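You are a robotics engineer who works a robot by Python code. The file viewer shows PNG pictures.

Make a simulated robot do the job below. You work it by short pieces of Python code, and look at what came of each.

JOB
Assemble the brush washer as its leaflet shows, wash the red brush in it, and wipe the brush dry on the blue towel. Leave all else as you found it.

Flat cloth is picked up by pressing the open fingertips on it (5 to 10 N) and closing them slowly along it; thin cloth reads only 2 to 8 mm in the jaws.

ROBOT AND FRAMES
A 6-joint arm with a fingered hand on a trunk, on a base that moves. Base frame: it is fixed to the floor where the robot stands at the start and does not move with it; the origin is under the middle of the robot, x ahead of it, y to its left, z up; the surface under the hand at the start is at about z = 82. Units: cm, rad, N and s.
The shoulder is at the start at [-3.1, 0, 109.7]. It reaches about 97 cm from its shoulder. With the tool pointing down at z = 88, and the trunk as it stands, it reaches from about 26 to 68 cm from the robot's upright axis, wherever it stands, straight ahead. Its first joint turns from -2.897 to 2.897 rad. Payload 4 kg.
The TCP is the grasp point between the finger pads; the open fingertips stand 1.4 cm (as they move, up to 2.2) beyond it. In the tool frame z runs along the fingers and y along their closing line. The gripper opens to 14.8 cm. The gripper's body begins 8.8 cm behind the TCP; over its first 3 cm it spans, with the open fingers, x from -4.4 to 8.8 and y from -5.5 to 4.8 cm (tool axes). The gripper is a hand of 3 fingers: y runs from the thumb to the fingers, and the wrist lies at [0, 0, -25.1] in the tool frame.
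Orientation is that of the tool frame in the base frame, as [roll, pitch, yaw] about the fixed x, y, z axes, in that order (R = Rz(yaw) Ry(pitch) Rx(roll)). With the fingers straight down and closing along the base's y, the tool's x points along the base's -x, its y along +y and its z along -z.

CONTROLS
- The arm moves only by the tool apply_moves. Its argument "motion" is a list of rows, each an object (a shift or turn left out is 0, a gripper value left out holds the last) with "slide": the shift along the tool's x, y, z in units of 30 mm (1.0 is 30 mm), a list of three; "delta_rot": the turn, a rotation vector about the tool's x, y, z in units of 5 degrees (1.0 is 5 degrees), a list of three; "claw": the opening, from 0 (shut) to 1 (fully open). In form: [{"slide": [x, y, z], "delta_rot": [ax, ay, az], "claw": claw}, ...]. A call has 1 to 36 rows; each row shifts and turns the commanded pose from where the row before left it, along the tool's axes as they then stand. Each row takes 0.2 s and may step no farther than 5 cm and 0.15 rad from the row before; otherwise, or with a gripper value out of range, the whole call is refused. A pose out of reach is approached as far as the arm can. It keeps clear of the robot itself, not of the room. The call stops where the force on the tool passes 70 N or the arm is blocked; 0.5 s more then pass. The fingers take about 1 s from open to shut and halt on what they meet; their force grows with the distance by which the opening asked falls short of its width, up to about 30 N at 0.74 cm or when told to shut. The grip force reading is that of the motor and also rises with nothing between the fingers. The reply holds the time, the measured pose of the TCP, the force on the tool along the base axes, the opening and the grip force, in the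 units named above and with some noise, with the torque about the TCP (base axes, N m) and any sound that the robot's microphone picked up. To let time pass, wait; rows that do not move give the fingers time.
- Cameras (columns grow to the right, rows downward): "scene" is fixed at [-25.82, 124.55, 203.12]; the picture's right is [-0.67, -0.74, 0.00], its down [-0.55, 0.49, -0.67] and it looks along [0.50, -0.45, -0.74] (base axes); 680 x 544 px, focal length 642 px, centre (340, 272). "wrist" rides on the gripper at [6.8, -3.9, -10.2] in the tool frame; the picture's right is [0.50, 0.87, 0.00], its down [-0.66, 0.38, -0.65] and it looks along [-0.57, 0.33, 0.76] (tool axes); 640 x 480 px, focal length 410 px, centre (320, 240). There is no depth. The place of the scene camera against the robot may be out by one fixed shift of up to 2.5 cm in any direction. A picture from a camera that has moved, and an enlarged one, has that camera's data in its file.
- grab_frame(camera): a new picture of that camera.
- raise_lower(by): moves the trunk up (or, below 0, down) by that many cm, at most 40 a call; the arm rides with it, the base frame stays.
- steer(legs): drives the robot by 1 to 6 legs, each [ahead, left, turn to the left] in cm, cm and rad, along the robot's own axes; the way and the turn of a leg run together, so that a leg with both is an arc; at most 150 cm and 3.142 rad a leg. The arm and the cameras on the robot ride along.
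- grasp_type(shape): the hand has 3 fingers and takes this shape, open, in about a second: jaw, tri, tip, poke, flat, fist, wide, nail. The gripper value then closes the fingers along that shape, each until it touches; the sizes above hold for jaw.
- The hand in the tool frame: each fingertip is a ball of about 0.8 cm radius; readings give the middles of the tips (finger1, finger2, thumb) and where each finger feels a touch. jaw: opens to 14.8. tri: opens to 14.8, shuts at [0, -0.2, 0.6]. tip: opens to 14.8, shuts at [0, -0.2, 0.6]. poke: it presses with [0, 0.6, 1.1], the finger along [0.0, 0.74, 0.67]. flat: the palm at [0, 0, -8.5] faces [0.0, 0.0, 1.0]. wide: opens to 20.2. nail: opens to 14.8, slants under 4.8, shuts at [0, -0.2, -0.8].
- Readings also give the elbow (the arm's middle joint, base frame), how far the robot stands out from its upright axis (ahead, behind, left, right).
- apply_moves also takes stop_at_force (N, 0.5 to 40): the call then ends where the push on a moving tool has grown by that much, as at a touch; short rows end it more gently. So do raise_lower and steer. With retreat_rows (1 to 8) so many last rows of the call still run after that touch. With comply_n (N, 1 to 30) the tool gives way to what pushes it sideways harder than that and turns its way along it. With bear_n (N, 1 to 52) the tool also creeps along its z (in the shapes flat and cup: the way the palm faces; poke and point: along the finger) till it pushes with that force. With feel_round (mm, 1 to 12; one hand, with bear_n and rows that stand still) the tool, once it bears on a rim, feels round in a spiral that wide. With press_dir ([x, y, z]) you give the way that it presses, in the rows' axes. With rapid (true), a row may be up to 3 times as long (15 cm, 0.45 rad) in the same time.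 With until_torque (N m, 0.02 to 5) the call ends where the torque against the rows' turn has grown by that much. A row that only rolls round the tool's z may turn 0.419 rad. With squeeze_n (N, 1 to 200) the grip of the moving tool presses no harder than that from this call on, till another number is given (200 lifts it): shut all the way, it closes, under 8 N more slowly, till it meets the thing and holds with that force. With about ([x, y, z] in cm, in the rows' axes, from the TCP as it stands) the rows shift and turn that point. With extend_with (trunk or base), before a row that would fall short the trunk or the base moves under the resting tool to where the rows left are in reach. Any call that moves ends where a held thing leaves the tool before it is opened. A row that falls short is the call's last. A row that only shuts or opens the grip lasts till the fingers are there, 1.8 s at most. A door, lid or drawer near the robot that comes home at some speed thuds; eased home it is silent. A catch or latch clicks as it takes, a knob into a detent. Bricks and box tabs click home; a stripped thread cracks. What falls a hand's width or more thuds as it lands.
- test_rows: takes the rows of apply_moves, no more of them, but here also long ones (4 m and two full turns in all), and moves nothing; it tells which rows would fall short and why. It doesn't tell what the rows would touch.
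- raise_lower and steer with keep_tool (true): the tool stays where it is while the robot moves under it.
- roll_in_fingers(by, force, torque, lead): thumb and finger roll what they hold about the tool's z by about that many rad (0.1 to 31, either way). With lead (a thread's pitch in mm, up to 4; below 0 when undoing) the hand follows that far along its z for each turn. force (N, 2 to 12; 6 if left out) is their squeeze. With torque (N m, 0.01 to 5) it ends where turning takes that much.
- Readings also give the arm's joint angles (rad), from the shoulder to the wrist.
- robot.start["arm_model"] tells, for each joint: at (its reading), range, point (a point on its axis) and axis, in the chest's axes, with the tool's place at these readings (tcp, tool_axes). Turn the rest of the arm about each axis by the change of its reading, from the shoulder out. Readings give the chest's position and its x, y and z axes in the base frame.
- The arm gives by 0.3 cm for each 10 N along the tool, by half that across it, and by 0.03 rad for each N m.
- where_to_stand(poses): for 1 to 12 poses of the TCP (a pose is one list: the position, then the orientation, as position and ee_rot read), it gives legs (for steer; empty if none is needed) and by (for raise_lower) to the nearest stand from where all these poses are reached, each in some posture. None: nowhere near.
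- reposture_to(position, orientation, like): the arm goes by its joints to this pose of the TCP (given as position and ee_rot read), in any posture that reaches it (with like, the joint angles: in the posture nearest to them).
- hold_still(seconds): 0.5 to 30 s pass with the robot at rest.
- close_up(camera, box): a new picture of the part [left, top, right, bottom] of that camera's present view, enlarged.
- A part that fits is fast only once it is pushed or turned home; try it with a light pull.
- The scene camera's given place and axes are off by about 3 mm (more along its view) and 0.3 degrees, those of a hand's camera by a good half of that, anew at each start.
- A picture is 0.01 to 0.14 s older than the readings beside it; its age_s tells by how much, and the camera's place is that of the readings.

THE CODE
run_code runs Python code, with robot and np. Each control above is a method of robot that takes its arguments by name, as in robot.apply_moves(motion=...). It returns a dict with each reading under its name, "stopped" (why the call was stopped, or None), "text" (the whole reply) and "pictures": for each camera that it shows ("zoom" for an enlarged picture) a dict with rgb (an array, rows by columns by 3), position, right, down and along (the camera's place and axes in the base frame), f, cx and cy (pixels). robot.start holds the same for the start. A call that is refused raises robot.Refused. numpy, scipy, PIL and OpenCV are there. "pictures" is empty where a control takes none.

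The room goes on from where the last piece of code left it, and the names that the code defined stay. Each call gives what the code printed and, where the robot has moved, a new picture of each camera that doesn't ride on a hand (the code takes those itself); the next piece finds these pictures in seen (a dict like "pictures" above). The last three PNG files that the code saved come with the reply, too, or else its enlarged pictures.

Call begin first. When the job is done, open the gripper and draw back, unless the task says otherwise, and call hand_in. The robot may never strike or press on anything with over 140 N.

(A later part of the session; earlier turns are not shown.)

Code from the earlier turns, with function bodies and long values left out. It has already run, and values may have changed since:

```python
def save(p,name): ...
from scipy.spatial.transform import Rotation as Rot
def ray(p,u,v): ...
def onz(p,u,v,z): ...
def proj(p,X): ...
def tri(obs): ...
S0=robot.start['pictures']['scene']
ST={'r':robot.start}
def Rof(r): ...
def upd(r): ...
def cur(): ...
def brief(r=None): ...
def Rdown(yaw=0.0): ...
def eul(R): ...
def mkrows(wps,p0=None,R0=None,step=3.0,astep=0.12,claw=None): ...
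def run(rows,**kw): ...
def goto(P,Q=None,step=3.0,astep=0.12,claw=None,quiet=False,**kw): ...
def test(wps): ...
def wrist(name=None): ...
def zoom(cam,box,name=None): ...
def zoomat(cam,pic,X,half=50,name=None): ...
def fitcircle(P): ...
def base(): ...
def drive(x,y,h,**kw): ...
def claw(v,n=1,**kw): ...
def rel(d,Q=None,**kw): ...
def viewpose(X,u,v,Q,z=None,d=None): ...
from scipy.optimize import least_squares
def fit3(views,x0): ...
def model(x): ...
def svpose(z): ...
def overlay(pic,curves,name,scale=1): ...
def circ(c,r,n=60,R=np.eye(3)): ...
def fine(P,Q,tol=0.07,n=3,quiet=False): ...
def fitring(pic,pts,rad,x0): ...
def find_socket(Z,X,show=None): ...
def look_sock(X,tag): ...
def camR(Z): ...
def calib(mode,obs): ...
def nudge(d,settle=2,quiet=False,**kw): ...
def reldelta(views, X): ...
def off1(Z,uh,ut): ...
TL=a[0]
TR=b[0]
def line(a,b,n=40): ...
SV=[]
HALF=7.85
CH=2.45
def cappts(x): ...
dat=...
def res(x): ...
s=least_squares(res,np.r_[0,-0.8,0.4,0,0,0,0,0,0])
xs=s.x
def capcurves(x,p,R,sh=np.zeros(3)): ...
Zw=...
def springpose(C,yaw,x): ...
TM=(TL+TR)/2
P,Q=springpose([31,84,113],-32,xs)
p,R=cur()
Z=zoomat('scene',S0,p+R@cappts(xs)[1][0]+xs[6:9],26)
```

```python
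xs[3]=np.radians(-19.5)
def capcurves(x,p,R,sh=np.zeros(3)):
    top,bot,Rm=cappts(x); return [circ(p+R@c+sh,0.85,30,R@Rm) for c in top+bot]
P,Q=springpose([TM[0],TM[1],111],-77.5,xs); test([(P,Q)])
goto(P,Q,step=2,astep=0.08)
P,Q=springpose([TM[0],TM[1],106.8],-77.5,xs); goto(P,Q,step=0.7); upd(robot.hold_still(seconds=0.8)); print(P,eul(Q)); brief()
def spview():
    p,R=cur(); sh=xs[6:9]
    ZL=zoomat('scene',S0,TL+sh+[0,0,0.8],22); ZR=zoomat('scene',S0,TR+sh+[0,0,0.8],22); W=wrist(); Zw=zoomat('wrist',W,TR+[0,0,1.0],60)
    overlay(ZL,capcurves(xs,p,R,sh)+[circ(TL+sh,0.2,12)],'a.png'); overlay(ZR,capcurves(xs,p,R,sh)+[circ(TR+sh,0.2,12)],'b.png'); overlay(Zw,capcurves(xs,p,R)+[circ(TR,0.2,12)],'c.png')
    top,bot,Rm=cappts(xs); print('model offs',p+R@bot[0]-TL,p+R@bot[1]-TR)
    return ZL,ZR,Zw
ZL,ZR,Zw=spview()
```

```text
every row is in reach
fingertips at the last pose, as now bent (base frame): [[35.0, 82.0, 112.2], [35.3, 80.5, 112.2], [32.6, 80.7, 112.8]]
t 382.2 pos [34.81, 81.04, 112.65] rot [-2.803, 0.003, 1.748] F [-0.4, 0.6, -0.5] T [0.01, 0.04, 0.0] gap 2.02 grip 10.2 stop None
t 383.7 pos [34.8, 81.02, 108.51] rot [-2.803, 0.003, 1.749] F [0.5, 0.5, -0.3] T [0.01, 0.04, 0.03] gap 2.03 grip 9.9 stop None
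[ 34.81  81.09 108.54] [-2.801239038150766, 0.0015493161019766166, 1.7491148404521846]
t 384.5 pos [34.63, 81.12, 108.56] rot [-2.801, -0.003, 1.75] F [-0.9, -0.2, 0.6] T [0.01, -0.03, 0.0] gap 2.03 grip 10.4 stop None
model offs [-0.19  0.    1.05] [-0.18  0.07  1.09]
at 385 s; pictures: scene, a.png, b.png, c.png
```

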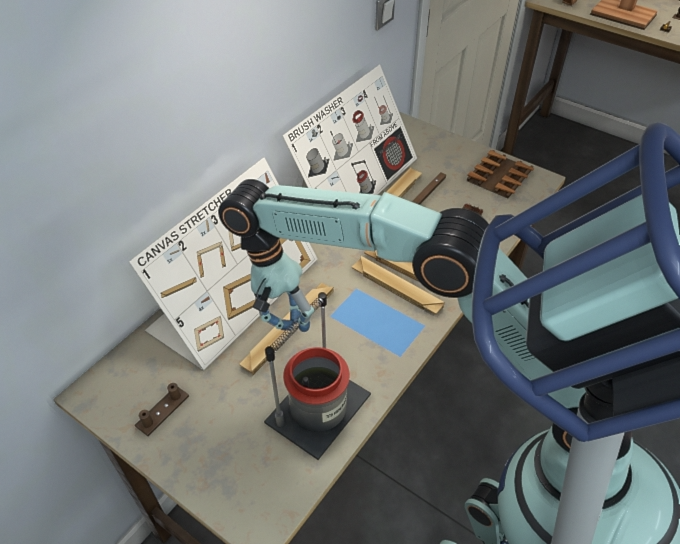

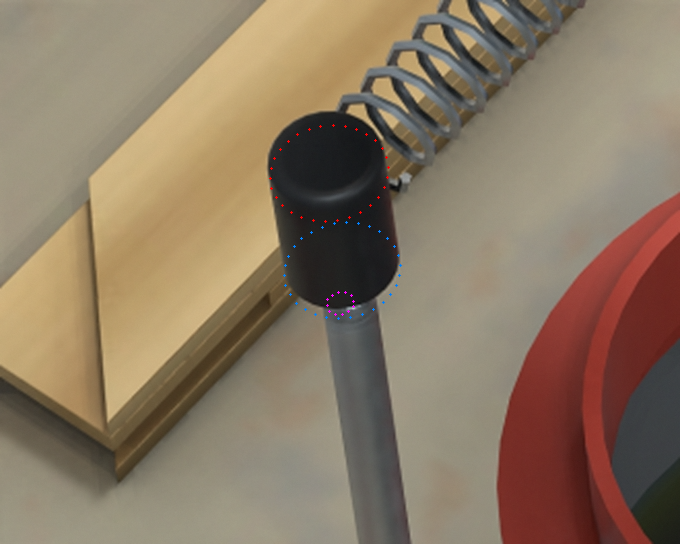

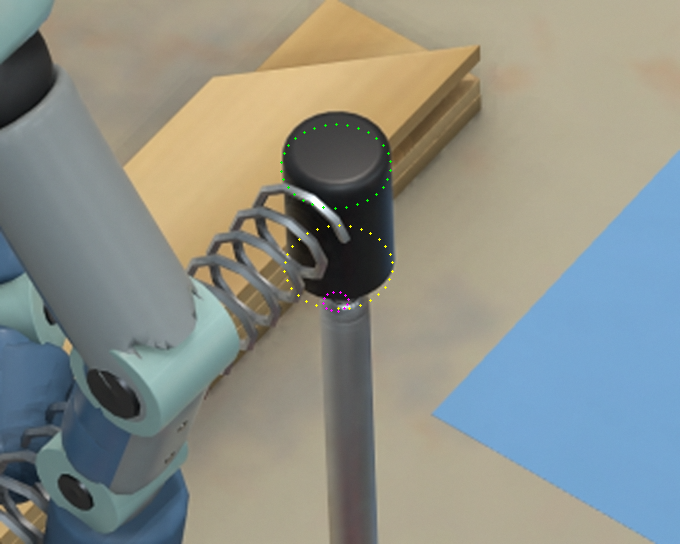

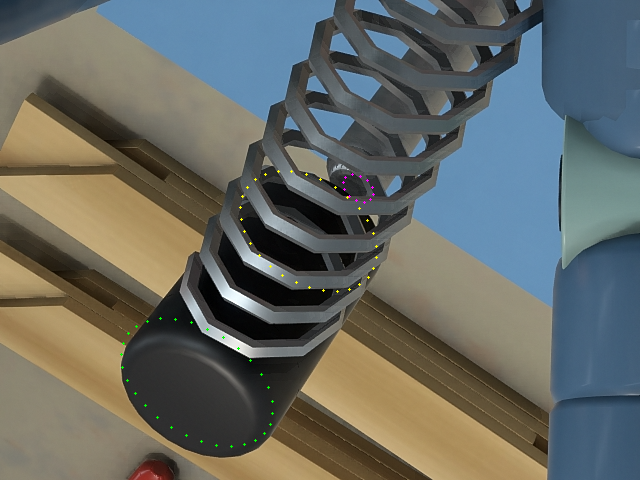

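```python
dR,rr=reldelta([(ZR,(345,303),(340,258)),(Zw,(350,181),(309,228))],TR+[0,0,0.5]); print(dR,rr)
def dz_known(Z,ut,uc,X,dz):
    a=onz(Z,*ut,X[2]); b=onz(Z,*uc,X[2]+dz); return b-a
for dz in (1.0,1.15,1.3): print(dz,dz_known(ZL,(348,302),(341,260),TL+xs[6:9],dz),dz_known(ZR,(345,303),(340,258),TR+xs[6:9],dz))
```

```text
[-0.05  0.12  1.15] [ 0.    0.07 -0.01  0.07]
1.0 [ 0.06 -0.02  1.  ] [ 0.12 -0.02  1.  ]
1.15 [-0.03  0.04  1.15] [0.02 0.06 1.15]
1.3 [-0.12  0.09  1.3 ] [-0.07  0.13  1.3 ]
at 385 s; pictures: none, as the robot has not moved
```

```python
nudge([0.02,-0.06,-0.6],settle=2)
r=rel([0,0,-1.5],step=0.1,stop_at_force=2.5)
ZL,ZR,Zw=spview()
```

```text
t 385.6 pos [34.64, 81.19, 108.02] rot [-2.8, -0.002, 1.749] F [-0.4, -0.1, -0.9] T [0.02, 0.01, 0.02] gap 2.03 grip 10.3 stop None
t 388.8 pos [34.82, 81.08, 106.65] rot [-2.8, -0.002, 1.749] F [0.1, 0.0, -1.1] T [0.01, 0.01, -0.01] gap 2.03 grip 10.5 stop None
model offs [ 0.01 -0.04 -0.87] [-0.    0.03 -0.81]
at 389 s; pictures: scene, a.png, b.png, c.png
```

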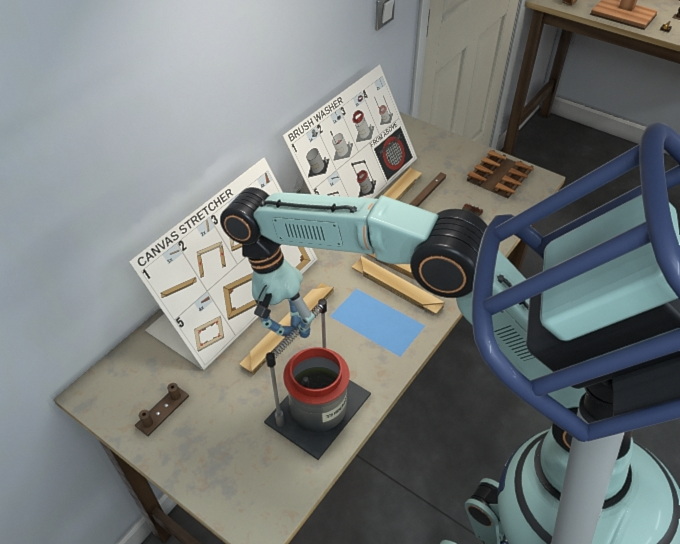

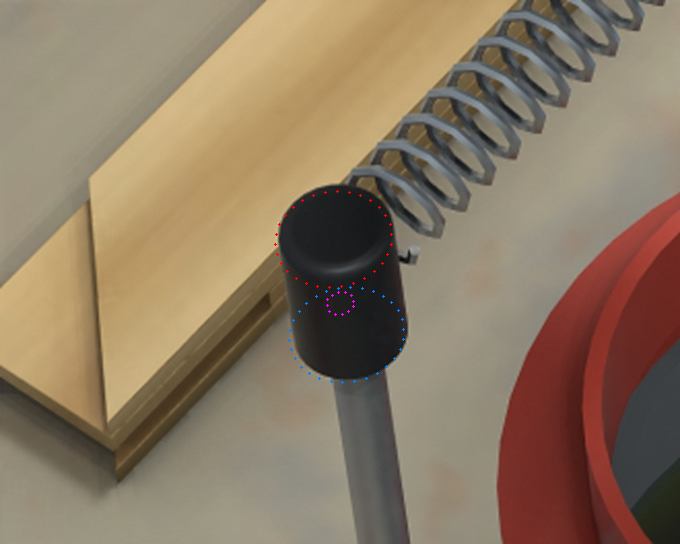

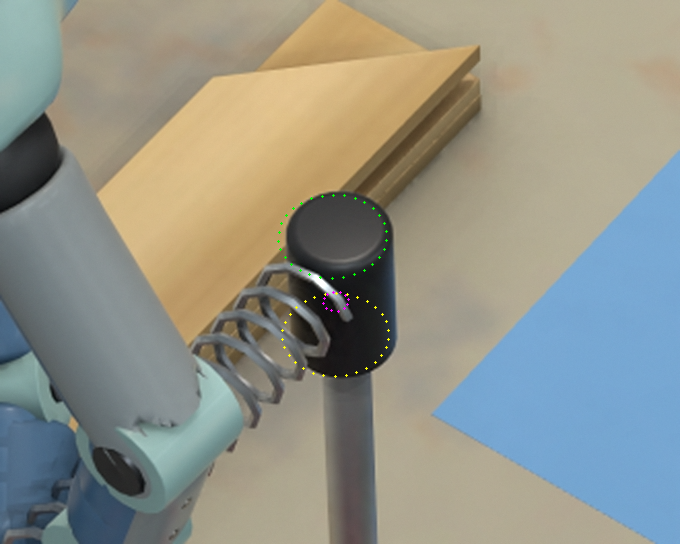

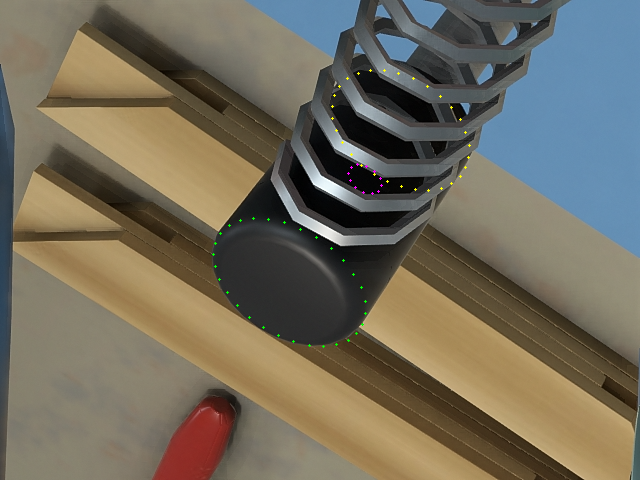

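```python
r=rel([0,0,-1.8],step=0.1,stop_at_force=3)
p,R=cur()
r=run([{}]*8,bear_n=5,press_dir=[float(x) for x in R.T@np.array([0,0,-1.])]); brief(); print(r['mean force'],r['fingertips'],r.get('touch'))
ZL,ZR,Zw=spview()
```

```text
t 391.9 pos [34.77, 81.1, 105.61] rot [-2.8, -0.002, 1.749] F [0.4, 0.1, 2.0] T [-0.03, 0.03, -0.03] gap 2.03 grip 10.7 stop stopped in row 13: the force on the tool changed by as much as was asked; the commanded pose now lies on the row's line, as far along as the tool got
t 393.7 pos [34.73, 81.17, 105.53] rot [-2.8, -0.004, 1.749] F [-0.8, 0.1, 4.7] T [-0.07, 0.04, 0.0] gap 2.05 grip 10.5 stop None
[0.23, -0.15, 3.81] [[0.83, 0.48, 0.27], [-0.72, 0.48, 0.3], [-0.08, -2.07, 0.5]] [[0.85, -0.02, 0.34], [-0.64, -0.02, 0.32], [0.01, -1.63, 0.59]]
model offs [-0.08  0.06 -1.97] [-0.09  0.12 -1.95]
at 394 s; pictures: scene, a.png, b.png, c.png
```

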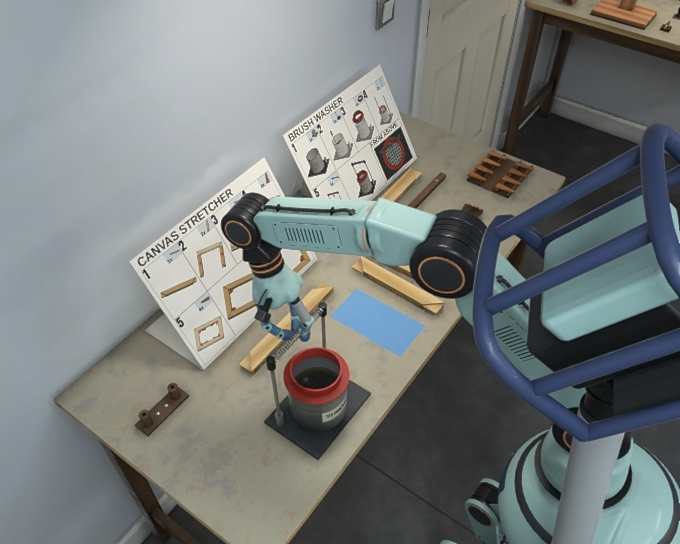

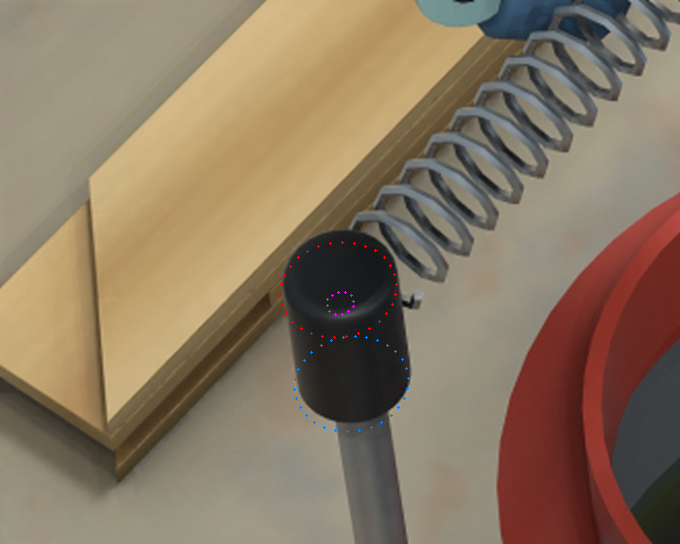

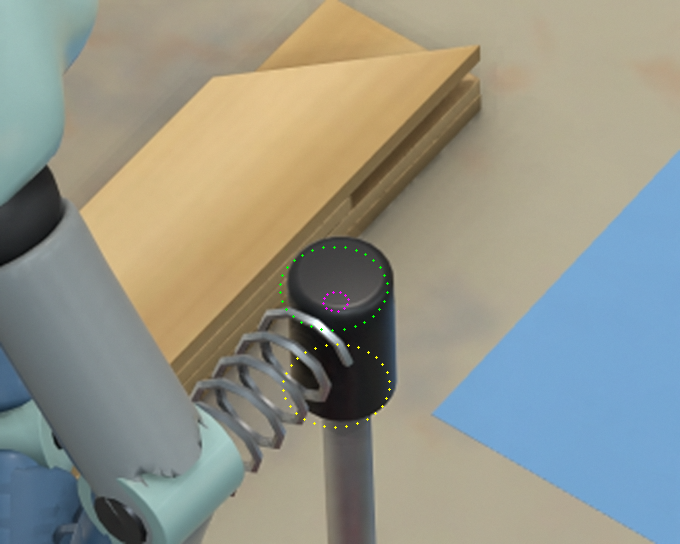

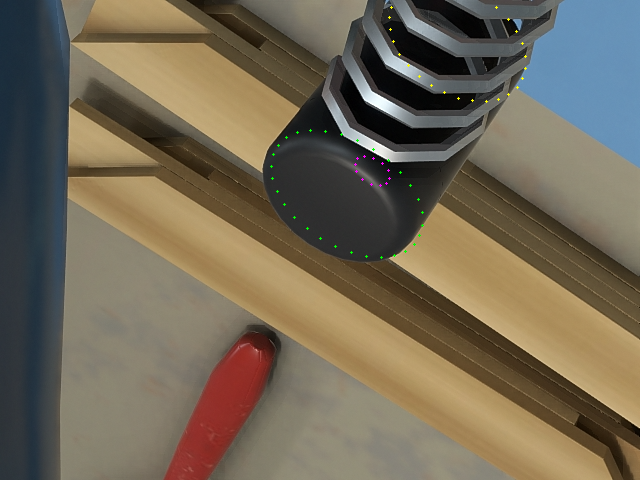

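```python
rel([0,0,0.1],step=0.1)
r=upd(robot.apply_moves(motion=[{'claw':float(c)} for c in (0.18,0.24,0.3,0.4)])); brief()
p,R=cur(); goto(p-R[:,2]*7,None,step=1.0,stop_at_force=3)
goto([30,80,117],Rdown(np.radians(-18)),claw=1.0); upd(robot.hold_still(seconds=0.6))
A1=wrist('a.png'); ZS=zoom('scene',[225,285,405,465],'b.png')
```

```text
t 394.1 pos [34.74, 81.17, 105.54] rot [-2.8, -0.002, 1.749] F [0.7, 0.0, 4.7] T [-0.03, 0.08, 0.02] gap 2.05 grip 10.2 stop None
t 396.5 pos [34.73, 81.16, 105.55] rot [-2.8, -0.002, 1.749] F [-0.3, 0.1, -0.6] T [-0.03, -0.02, 0.01] gap 6.1 grip 0.0 stop None
t 399.7 pos [36.84, 81.5, 112.16] rot [-2.8, -0.002, 1.749] F [0.2, 0.1, 0.0] T [0.0, 0.01, 0.0] gap 6.12 grip 0.1 stop None
t 402.2 pos [30.22, 80.04, 116.89] rot [-3.134, 0.005, 2.824] F [-0.3, 0.0, -0.5] T [0.0, 0.02, -0.01] gap 14.57 grip 0.0 stop None
at 403 s; pictures: scene, a.png, b.png
```

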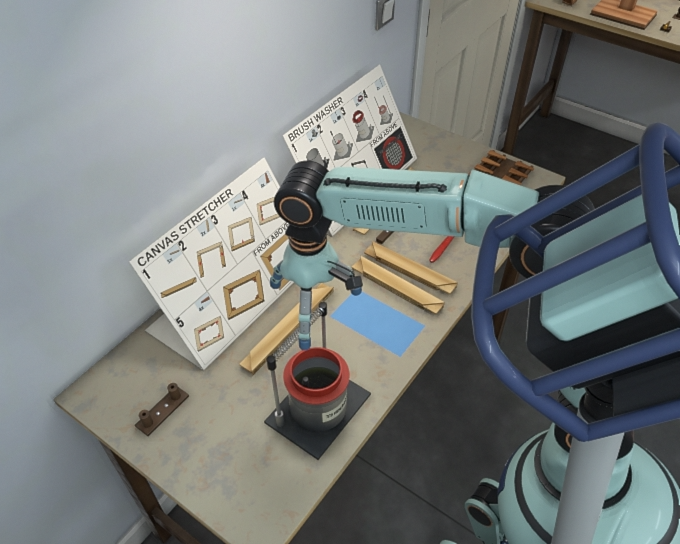

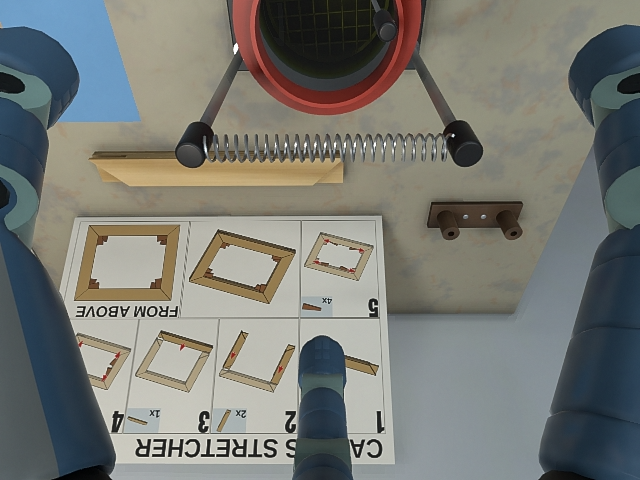

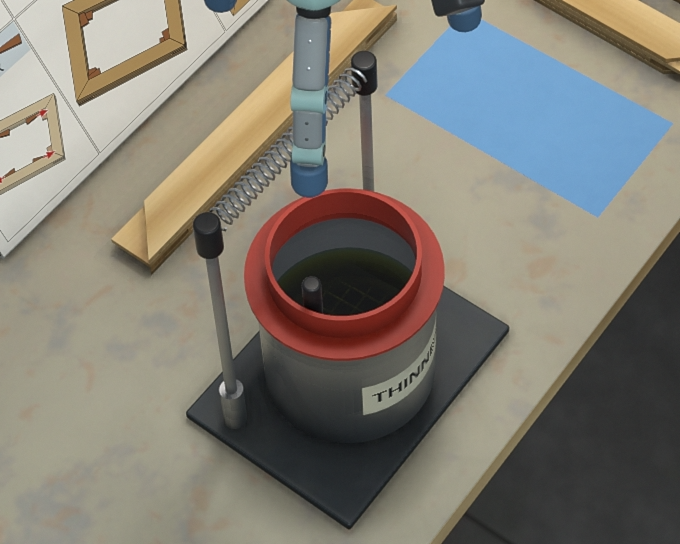

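```python
print(tri([(A1,191,154),(ZS,364,61)]),onz(A1,191,154,106.3),onz(A1,467,153,106.3))
Q=Rdown(np.radians(-18))
claw(0.0,squeeze_n=5)
for X in (TL,TR):
    goto([X[0],X[1],111],Q,quiet=True); goto([X[0],X[1],108.6],Q,step=0.6,quiet=True)
    r=goto([X[0],X[1],106.5],Q,step=0.1,stop_at_force=2.5)
    r=run([{}]*8,bear_n=9); brief(); print(r['mean force'],r.get('touch'))
    rel([0,0,4],step=0.8,quiet=True)
goto([30,80,117],Q,claw=1.0); upd(robot.hold_still(seconds=0.6))
A2=wrist('a.png'); ZS2=zoom('scene',[225,285,405,465],'b.png')
```

```text
(array([ 36.8 ,  73.  , 103.94]), [0.04, 0.04]) [ 35.3   73.57 106.3 ] [ 32.02  88.83 106.3 ]
t 408.3 pos [30.24, 80.02, 116.89] rot [-3.134, 0.003, 2.822] F [-0.2, -0.4, 0.0] T [-0.01, 0.01, -0.02] gap 0.01 grip 2.9 stop None
[[0.7, 0.37, 0.73], [-0.61, 0.36, 0.75], [0.03, -0.94, 0.65]]
t 412.9 pos [32.05, 88.97, 108.2] rot [3.139, -0.003, 2.83] F [0.0, 0.2, 0.8] T [-0.01, 0.01, 0.01] gap 0.01 grip 4.8 stop stopped in row 7: the force on the tool changed by as much as was asked; the commanded pose now lies on the row's line, as far along as the tool got
t 414.6 pos [32.04, 89.01, 108.06] rot [3.135, 0.002, 2.827] F [-0.8, -0.2, 8.2] T [-0.01, -0.04, 0.0] gap 0.01 grip 4.6 stop None
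[0.18, 0.01, 7.4] None
t 421.1 pos [35.46, 73.37, 108.16] rot [-3.137, 0.001, 2.831] F [0.0, -0.7, 0.6] T [0.0, -0.01, 0.01] gap 0.01 grip 4.7 stop stopped in row 9: the force on the tool changed by as much as was asked; the commanded pose now lies on the row's line, as far along as the tool got
t 422.8 pos [35.49, 73.41, 108.11] rot [3.14, 0.003, 2.828] F [-0.6, -0.5, 9.4] T [0.05, -0.01, 0.03] gap 0.01 grip 4.8 stop None
[-0.05, 0.1, 8.24] None
t 425.4 pos [29.89, 79.86, 116.55] rot [-3.139, -0.002, 2.826] F [0.2, 0.0, 0.1] T [0.01, 0.01, 0.03] gap 14.7 grip 0.0 stop None
at 426 s; pictures: scene, a.png, b.png
```

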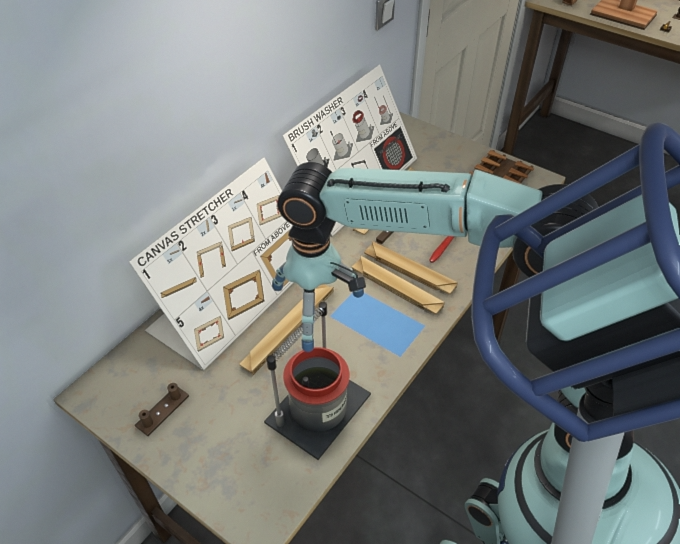

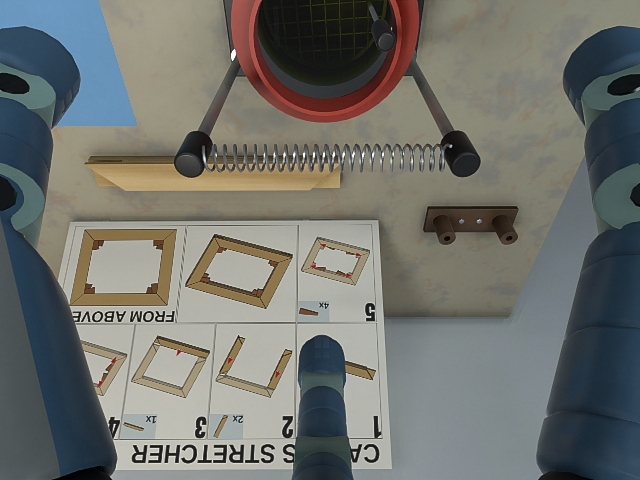

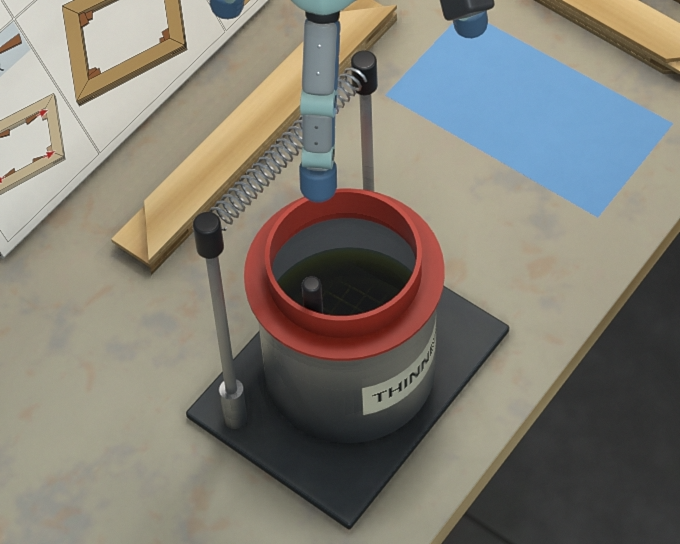

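```python
goto([27,68,116],Rdown(np.radians(-40)))
drive(-2,16,0.216)
BT=np.array([48.55,7.03,82.75]); BE=np.array([42.64,31.28,82.76]); bd=(BE-BT)/np.linalg.norm(BE-BT); print(np.linalg.norm(BE-BT),np.degrees(np.arctan2(-bd[1],-bd[0])))
BG=BT+bd*19.3
Q=Rdown(np.radians(-16)); P=viewpose(BG-bd*2,320,190,Q,z=96); goto(P,Q); upd(robot.hold_still(seconds=0.6)); K1=wrist('a.png')
Q=Rdown(np.radians(-106)); P=viewpose(BG,320,130,Q,z=94); goto(P,Q); upd(robot.hold_still(seconds=0.6)); K2=wrist('b.png')
KS=zoom('scene',[415,195,500,270],'c.png')
```

```text
t 427.4 pos [26.91, 68.18, 116.28] rot [3.136, -0.006, 2.446] F [0.1, 0.5, 0.0] T [0.0, -0.01, -0.01] gap 14.7 grip 0.1 stop None
t 431.8 pos [35.3, 27.07, 116.38] rot [3.138, -0.003, 2.464] F [0.0, 0.2, -0.1] T [0.01, -0.04, -0.02] gap 14.7 grip 0.1 stop None
base [-2.17, 15.8, 0.223]
24.959781649685958 -76.30337383048557
t 433.9 pos [36.72, 21.95, 95.97] rot [-3.135, 0.002, 2.859] F [0.5, 0.8, 0.8] T [-0.02, -0.02, 0.03] gap 14.7 grip 0.0 stop None
t 437.6 pos [43.24, 28.33, 94.06] rot [-3.139, -0.004, 1.29] F [0.4, 0.1, 1.1] T [0.02, -0.02, -0.02] gap 14.7 grip 0.0 stop None
at 438 s; pictures: scene, a.png, b.png, c.png
```

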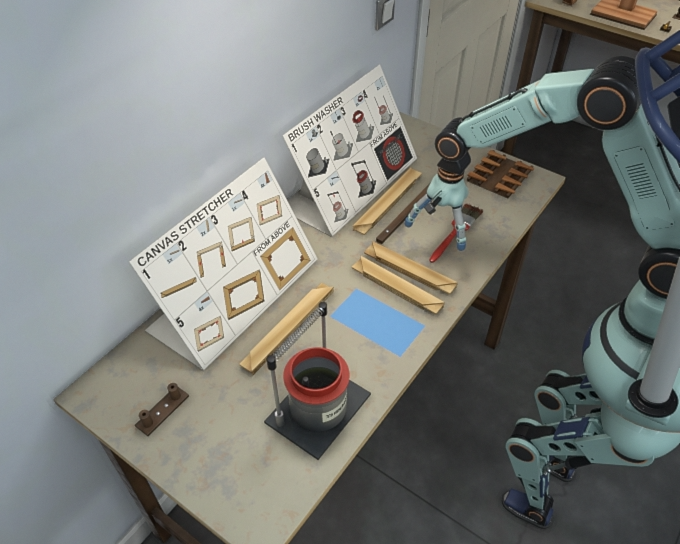

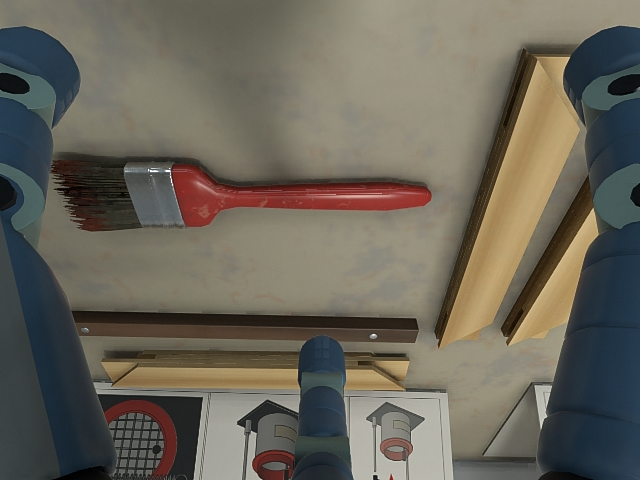

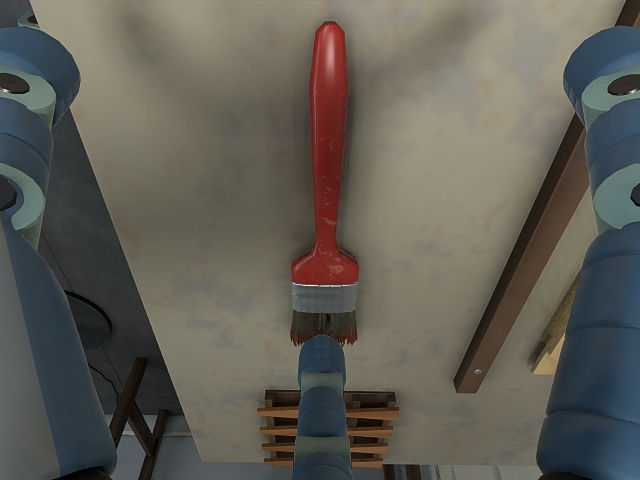

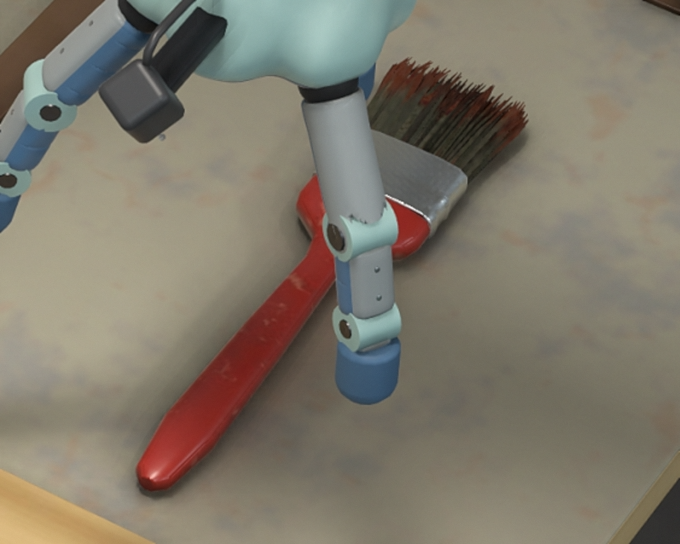

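```python
print('end',tri([(K1,432,197),(K2,330,21)]),'neck',tri([(K1,226,197),(K2,326,238)]))
for v,(a,b) in [(60,(313,346)),(100,(309,348)),(150,(311,344)),(200,(314,339)),(235,(316,336))]:
    A_,B_=onz(K2,a,v,82.7),onz(K2,b,v,82.7); M=(A_+B_)/2; print(M,np.linalg.norm(A_-B_),(M-BT)@bd, np.cross(bd,M-BT)[2])
for z in (82.4,82.7,83.0): print(z,[round(float(np.cross(bd,onz(K1,u,v,z)-BT)[2]),2) for u,v in [(370,182),(370,210),(370,196),(300,196),(226,197)]])
U=np.array([np.cos(np.radians(12.5)),np.sin(np.radians(12.5)),0]); V=np.array([-U[1],U[0],0]); Zv=np.array([0,0,1.])
def Qb(phi,az=12.5):
    # phi=0: tool down, bristles toward the robot; phi=90deg: tool level, bristles down
    v=np.array([-np.sin(np.radians(az)),np.cos(np.radians(az)),0])
    return Rot.from_rotvec(-v*np.radians(phi)).as_matrix()@Rdown(np.radians(az+180))
print(Qb(90),Qb(0))
print(robot.where_to_stand(poses=[[29,80,104]+eul(Qb(90)),[29,80,122]+eul(Qb(90))])['text'])
```

```text
end (array([42.9 , 31.42, 82.54]), [0.01, 0.01]) neck (array([46.4 , 17.69, 82.15]), [0.23, 0.23])
[43.31 29.75 82.7 ] 1.6604602678120766 23.309887677735265 -0.2910027173960996
[43.79 27.75 82.7 ] 2.088931885410043 21.26131946216172 -0.2794577437519381
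[44.49 24.87 82.7 ] 1.9225671604850534 18.296450557669754 -0.27723343960693025
[45.32 21.44 82.7 ] 1.5964985000639913 14.761561193792804 -0.27457211370388723
[46.02 18.61 82.7 ] 1.3693444744031686 11.853645228707956 -0.28608332672958525
82.4 [0.81, -1.54, -0.33, -0.36, -0.47]
82.7 [1.0, -1.32, -0.13, -0.15, -0.26]
83.0 [1.19, -1.09, 0.08, 0.06, -0.05]
[[ 0.    0.22  0.98]
 [ 0.   -0.98  0.22]
 [ 1.    0.   -0.  ]] [[ 0.98  0.22  0.  ]
 [ 0.22 -0.98  0.  ]
 [ 0.    0.   -1.  ]]
solution.py:74: UserWarning: Gimbal lock detected. Setting third angle to zero since it is not possible to uniquely determine all angles.
legs: [[0.0, 7.5, 0.0]]
by: 0.0
at 438 s; pictures: scene
```

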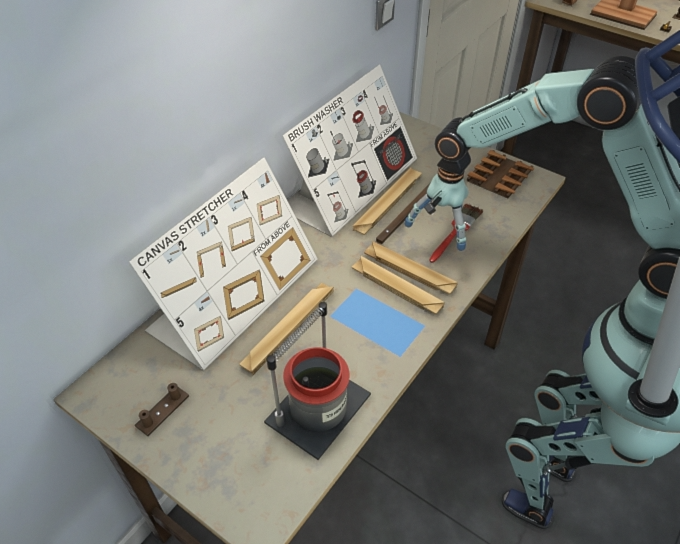

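```python
import warnings; warnings.filterwarnings('ignore')
nrm=np.cross([0,0,1],bd); BG=BT+bd*19.5-0.25*nrm
QB=Rdown(np.radians(-76.3))
PB=np.array([BG[0],BG[1],84.6])+QB[:,1]*0.6
goto(PB+[0,0,4],QB,claw=0.36)
goto(PB,QB,step=0.7); upd(robot.hold_still(seconds=0.5))
r=goto(PB-[0,0,1.6],QB,step=0.1,stop_at_force=2.5); print(PB,r['fingertips'],r.get('touch'))
W=wrist('a.png'); zoom('scene',[410,205,490,270],'b.png')
```

```text
t 439.6 pos [44.62, 26.14, 88.58] rot [-3.14, 0.0, 1.811] F [0.0, -0.2, 0.2] T [0.01, 0.01, 0.02] gap 7.28 grip 0.1 stop None
t 441.2 pos [44.73, 26.18, 84.53] rot [-3.139, 0.0, 1.809] F [0.1, -0.9, 0.4] T [0.02, -0.03, 0.03] gap 5.41 grip 0.1 stop None
t 444.7 pos [44.85, 26.22, 83.49] rot [3.136, -0.002, 1.809] F [0.3, -0.3, 1.2] T [0.04, 0.02, 0.01] gap 5.41 grip 0.0 stop stopped in row 12: the force on the tool changed by as much as was asked; the commanded pose now lies on the row's line, as far along as the tool got
[44.76 26.18 84.6 ] [[3.02, 1.69, 0.62], [-2.92, 1.71, 0.48], [-0.01, -3.53, 0.69]] [[3.14, 1.53, 1.54], None, None]
at 445 s; pictures: scene, a.png, b.png
```

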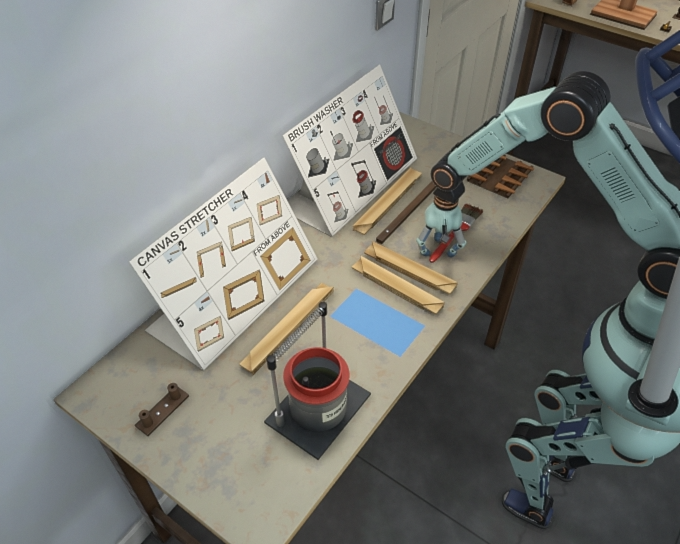

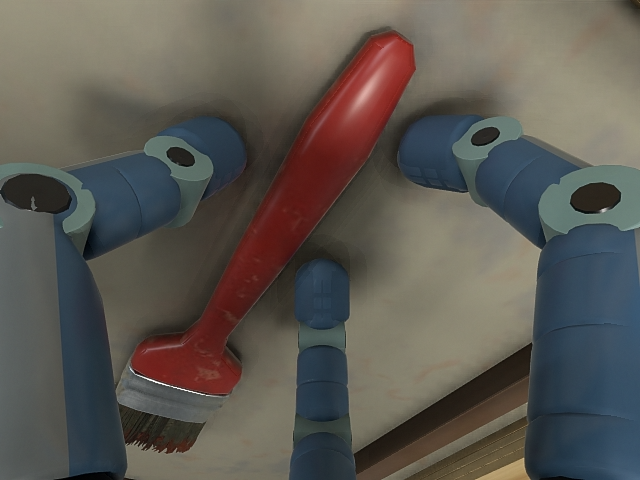

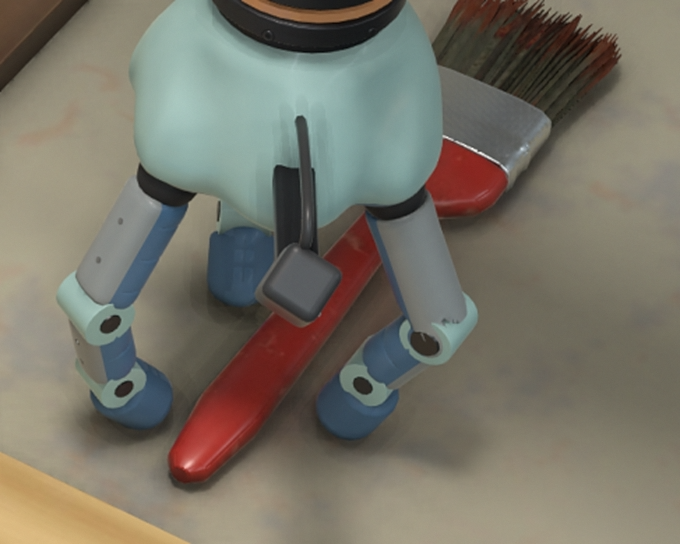

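```python
claw(0.26)
r=run([{}]*3,bear_n=2); brief()
r=claw(0.0,squeeze_n=200); r=upd(robot.hold_still(seconds=1.5)); brief(); print(r['fingertips'],r.get('touch'),r['mean force'])
W=wrist('a.png'); zoom('scene',[410,195,500,270],'b.png')
```

```text
t 445.9 pos [44.86, 26.22, 83.46] rot [3.136, -0.001, 1.809] F [0.9, 0.7, 0.7] T [-0.02, 0.0, -0.02] gap 3.76 grip 0.0 stop None
[[2.02, 1.27, 0.46], [-2.19, 1.3, 0.48], [0.01, -2.57, 0.64]]
t 447.0 pos [44.86, 26.22, 83.46] rot [3.136, -0.001, 1.809] F [0.0, 0.5, 3.2] T [0.0, -0.03, -0.01] gap 3.91 grip 0.0 stop None
t 447.7 pos [44.78, 26.29, 83.5] rot [3.137, -0.001, 1.809] F [-1.0, -0.3, 4.6] T [0.01, 0.06, 0.0] gap 2.78 grip 0.0 stop None
[[1.88, 1.26, 0.54], [-1.77, 1.05, 0.66], [-0.02, -2.22, 0.67]]
t 449.2 pos [44.79, 26.34, 83.48] rot [3.136, -0.004, 1.809] F [-1.3, 1.0, 3.3] T [-0.05, 0.09, 0.01] gap 1.95 grip 30.5 stop None
[[0.28, 0.6, 0.48], [-0.77, 0.42, 0.37], [-0.06, -2.39, 0.52]] [[0.06, 0.22, 0.55], None, [-0.03, -2.04, 0.67]] [0.34, 1.5, 5.06]
at 449 s; pictures: scene, a.png, b.png
```

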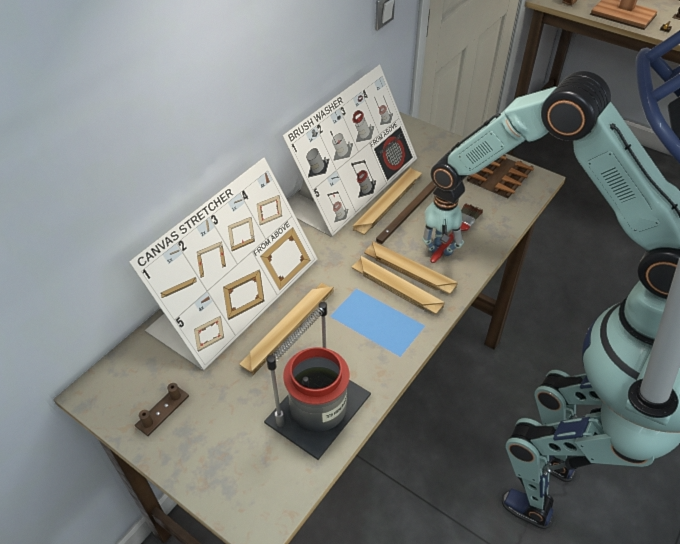

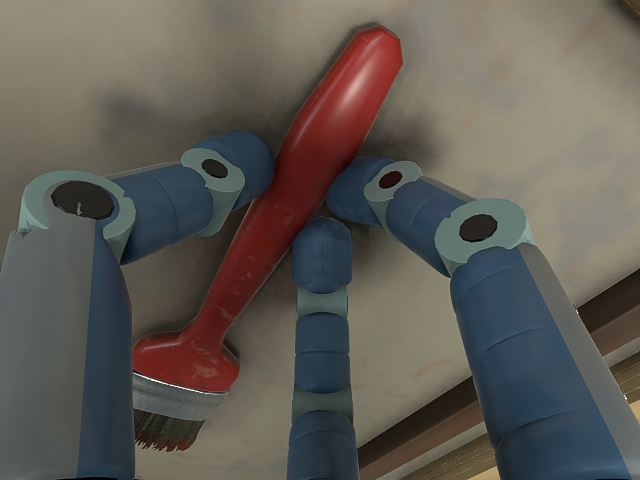

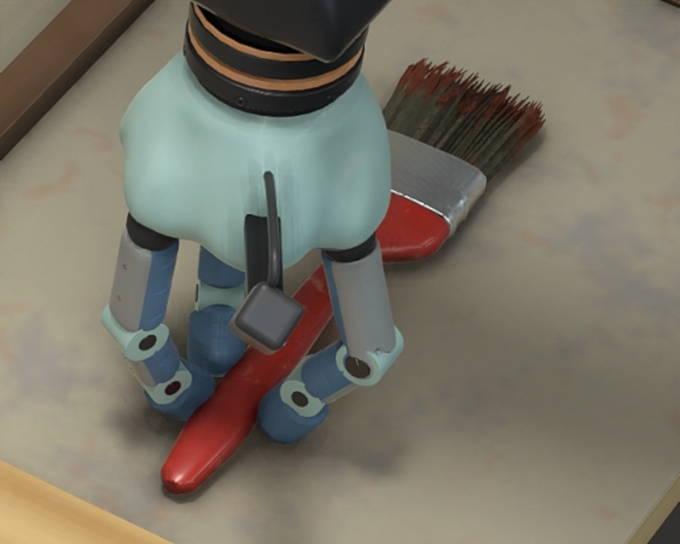

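```python
r=upd(robot.hold_still(seconds=1.5)); print(r['fingertips'],r.get('touch'),r['mean force'])
r=rel([0,0,2.2],step=0.3); r=upd(robot.hold_still(seconds=1.5)); brief(); print(r['fingertips'],r.get('touch'),r['mean force'])
W=wrist('a.png'); zoom('scene',[410,195,500,270],'b.png')
```

```text
[[0.24, 0.57, 0.43], [-0.77, 0.56, 0.19], [0.01, -2.32, 0.54]] [None, None, [0.01, -1.88, 0.62]] [-0.71, 0.16, 2.45]
t 452.8 pos [44.96, 26.37, 85.5] rot [3.136, -0.004, 1.809] F [-0.3, 0.1, -1.4] T [0.06, 0.03, -0.02] gap 2.02 grip 29.5 stop None
t 454.3 pos [44.95, 26.38, 85.48] rot [3.136, -0.004, 1.809] F [-0.6, 0.1, 0.0] T [0.14, 0.02, -0.03] gap 2.02 grip 30.0 stop None
[[0.24, 0.57, 0.43], [-0.77, 0.56, 0.19], [0.01, -2.32, 0.54]] [None, None, [-0.04, -1.77, 0.44]] [0.05, -0.26, -0.81]
at 454 s; pictures: scene, a.png, b.png
```

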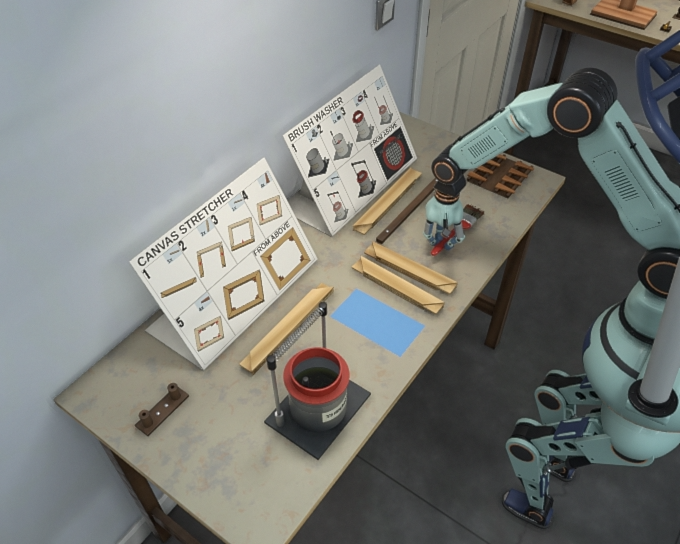

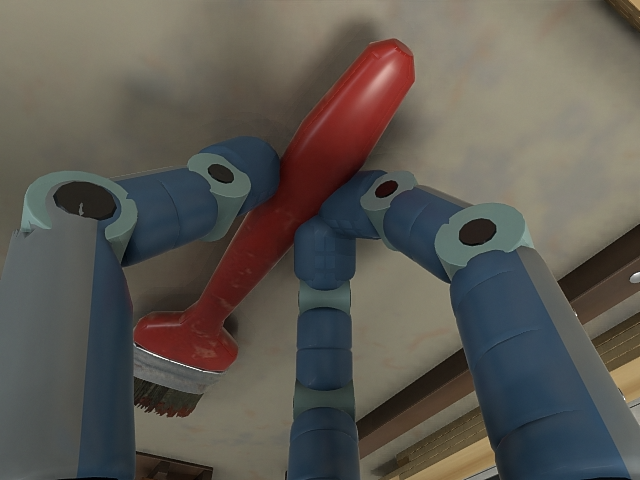

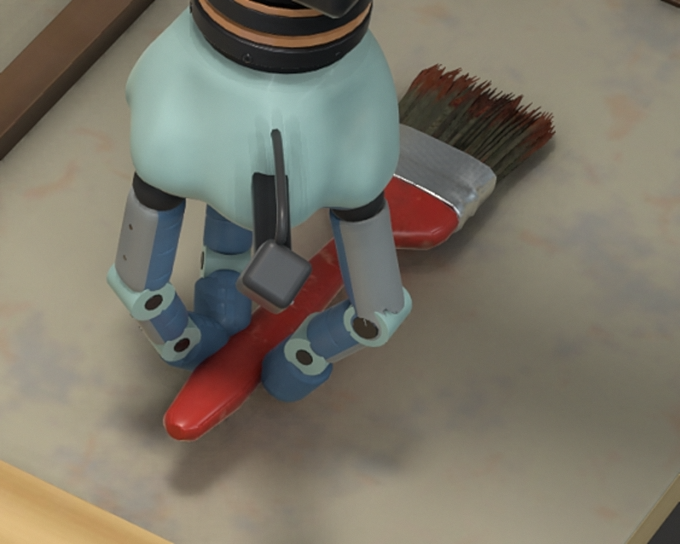

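```python
r=rel([0,0,-2.3],step=0.15,stop_at_force=3)
r=upd(robot.apply_moves(motion=[{'claw':float(c)} for c in (0.16,0.22,0.28,0.34)])); brief()
upd(robot.hold_still(seconds=1.0))
W=wrist('a.png'); zoom('scene',[410,195,500,270],'b.png')
```

```text
t 458.1 pos [44.9, 26.33, 83.52] rot [3.136, -0.001, 1.809] F [1.0, 0.2, 0.1] T [-0.07, -0.03, 0.0] gap 2.03 grip 29.8 stop stopped in row 16: the force on the tool changed by as much as was asked; the commanded pose now lies on the row's line, as far along as the tool got
t 460.2 pos [44.9, 26.33, 83.51] rot [3.136, -0.001, 1.809] F [0.7, 0.8, 1.8] T [0.01, 0.01, -0.01] gap 4.21 grip 0.1 stop None
at 461 s; pictures: scene, a.png, b.png
```

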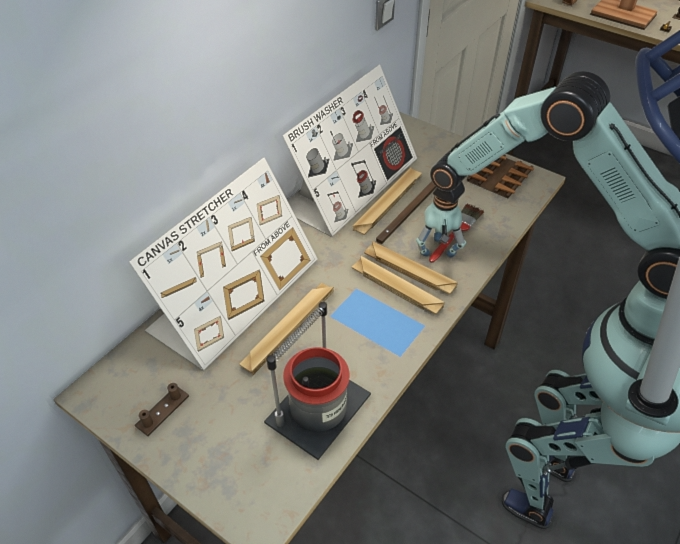

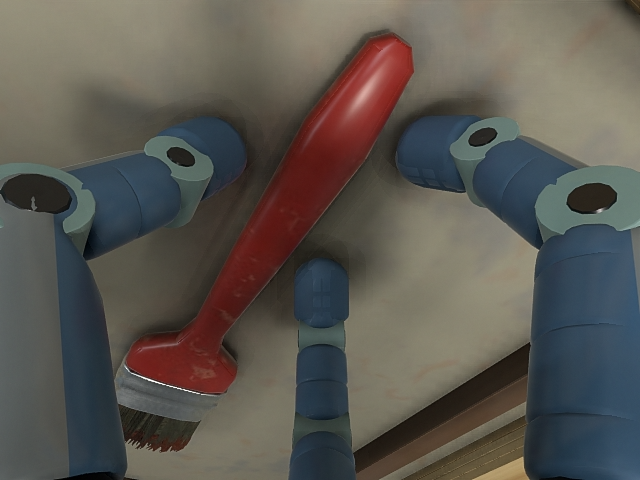

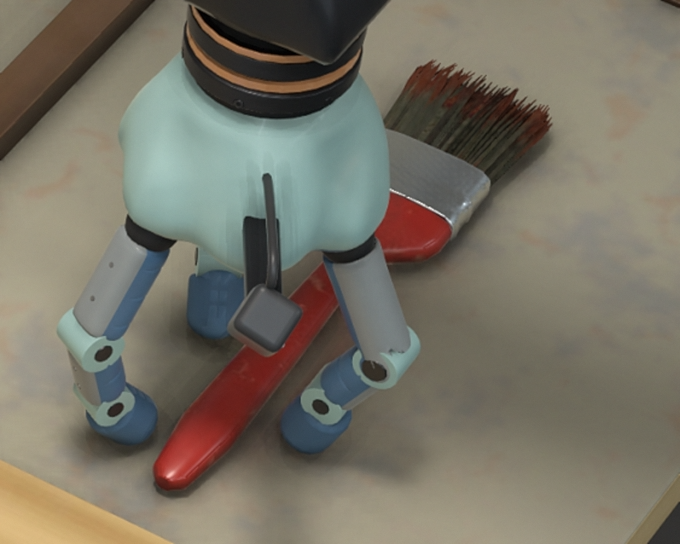

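```python
for c in (0.26,0.21,0.18,0.155,0.13):
    upd(robot.apply_moves(motion=[{'claw':c}])); r=upd(robot.hold_still(seconds=1.2)); print(c,r['finger_gap'],r['grip_force'],r['fingertips'],r.get('touch'),r['mean force'])
    if r['grip_force']>24: break
W=wrist('a.png')
```

```text
0.26 3.93 0.0 [[2.32, 1.33, 0.6], [-2.39, 1.34, 0.6], [-0.04, -2.7, 0.63]] [[2.28, 1.12, 1.49], None, [-0.1, -2.86, 1.5]] [-0.18, 0.2, 2.92]
0.21 2.94 4.2 [[1.57, 1.04, 0.46], [-1.53, 0.89, 0.37], [-0.06, -2.2, 0.56]] [[1.54, 0.35, 0.47], [-1.36, 0.33, 0.53], [-0.02, -1.67, 0.48]] [0.34, 0.14, 2.22]
0.18 2.56 1.9 [[1.35, 1.11, 0.47], [-1.38, 1.01, 0.48], [-0.02, -2.17, 0.64]] [[1.42, 0.37, 0.52], [-1.37, 0.34, 0.44], [0.04, -1.71, 0.68]] [0.15, -0.2, 3.09]
0.155 2.42 7.1 [[0.91, 0.87, 0.36], [-1.05, 0.89, 0.33], [-0.02, -1.95, 0.59]] [[0.92, 0.37, 0.84], [-1.18, 0.44, 0.69], [-0.05, -1.56, 0.67]] [0.27, -0.26, 5.21]
0.13 2.28 15.6 [[0.49, 0.9, 0.22], [-0.69, 0.91, 0.27], [-0.01, -2.03, 0.49]] [[0.33, 0.46, 0.8], [-0.51, 0.52, 0.8], [-0.06, -1.45, 0.54]] [0.34, -0.1, 4.37]
at 472 s; pictures: scene, a.png
```

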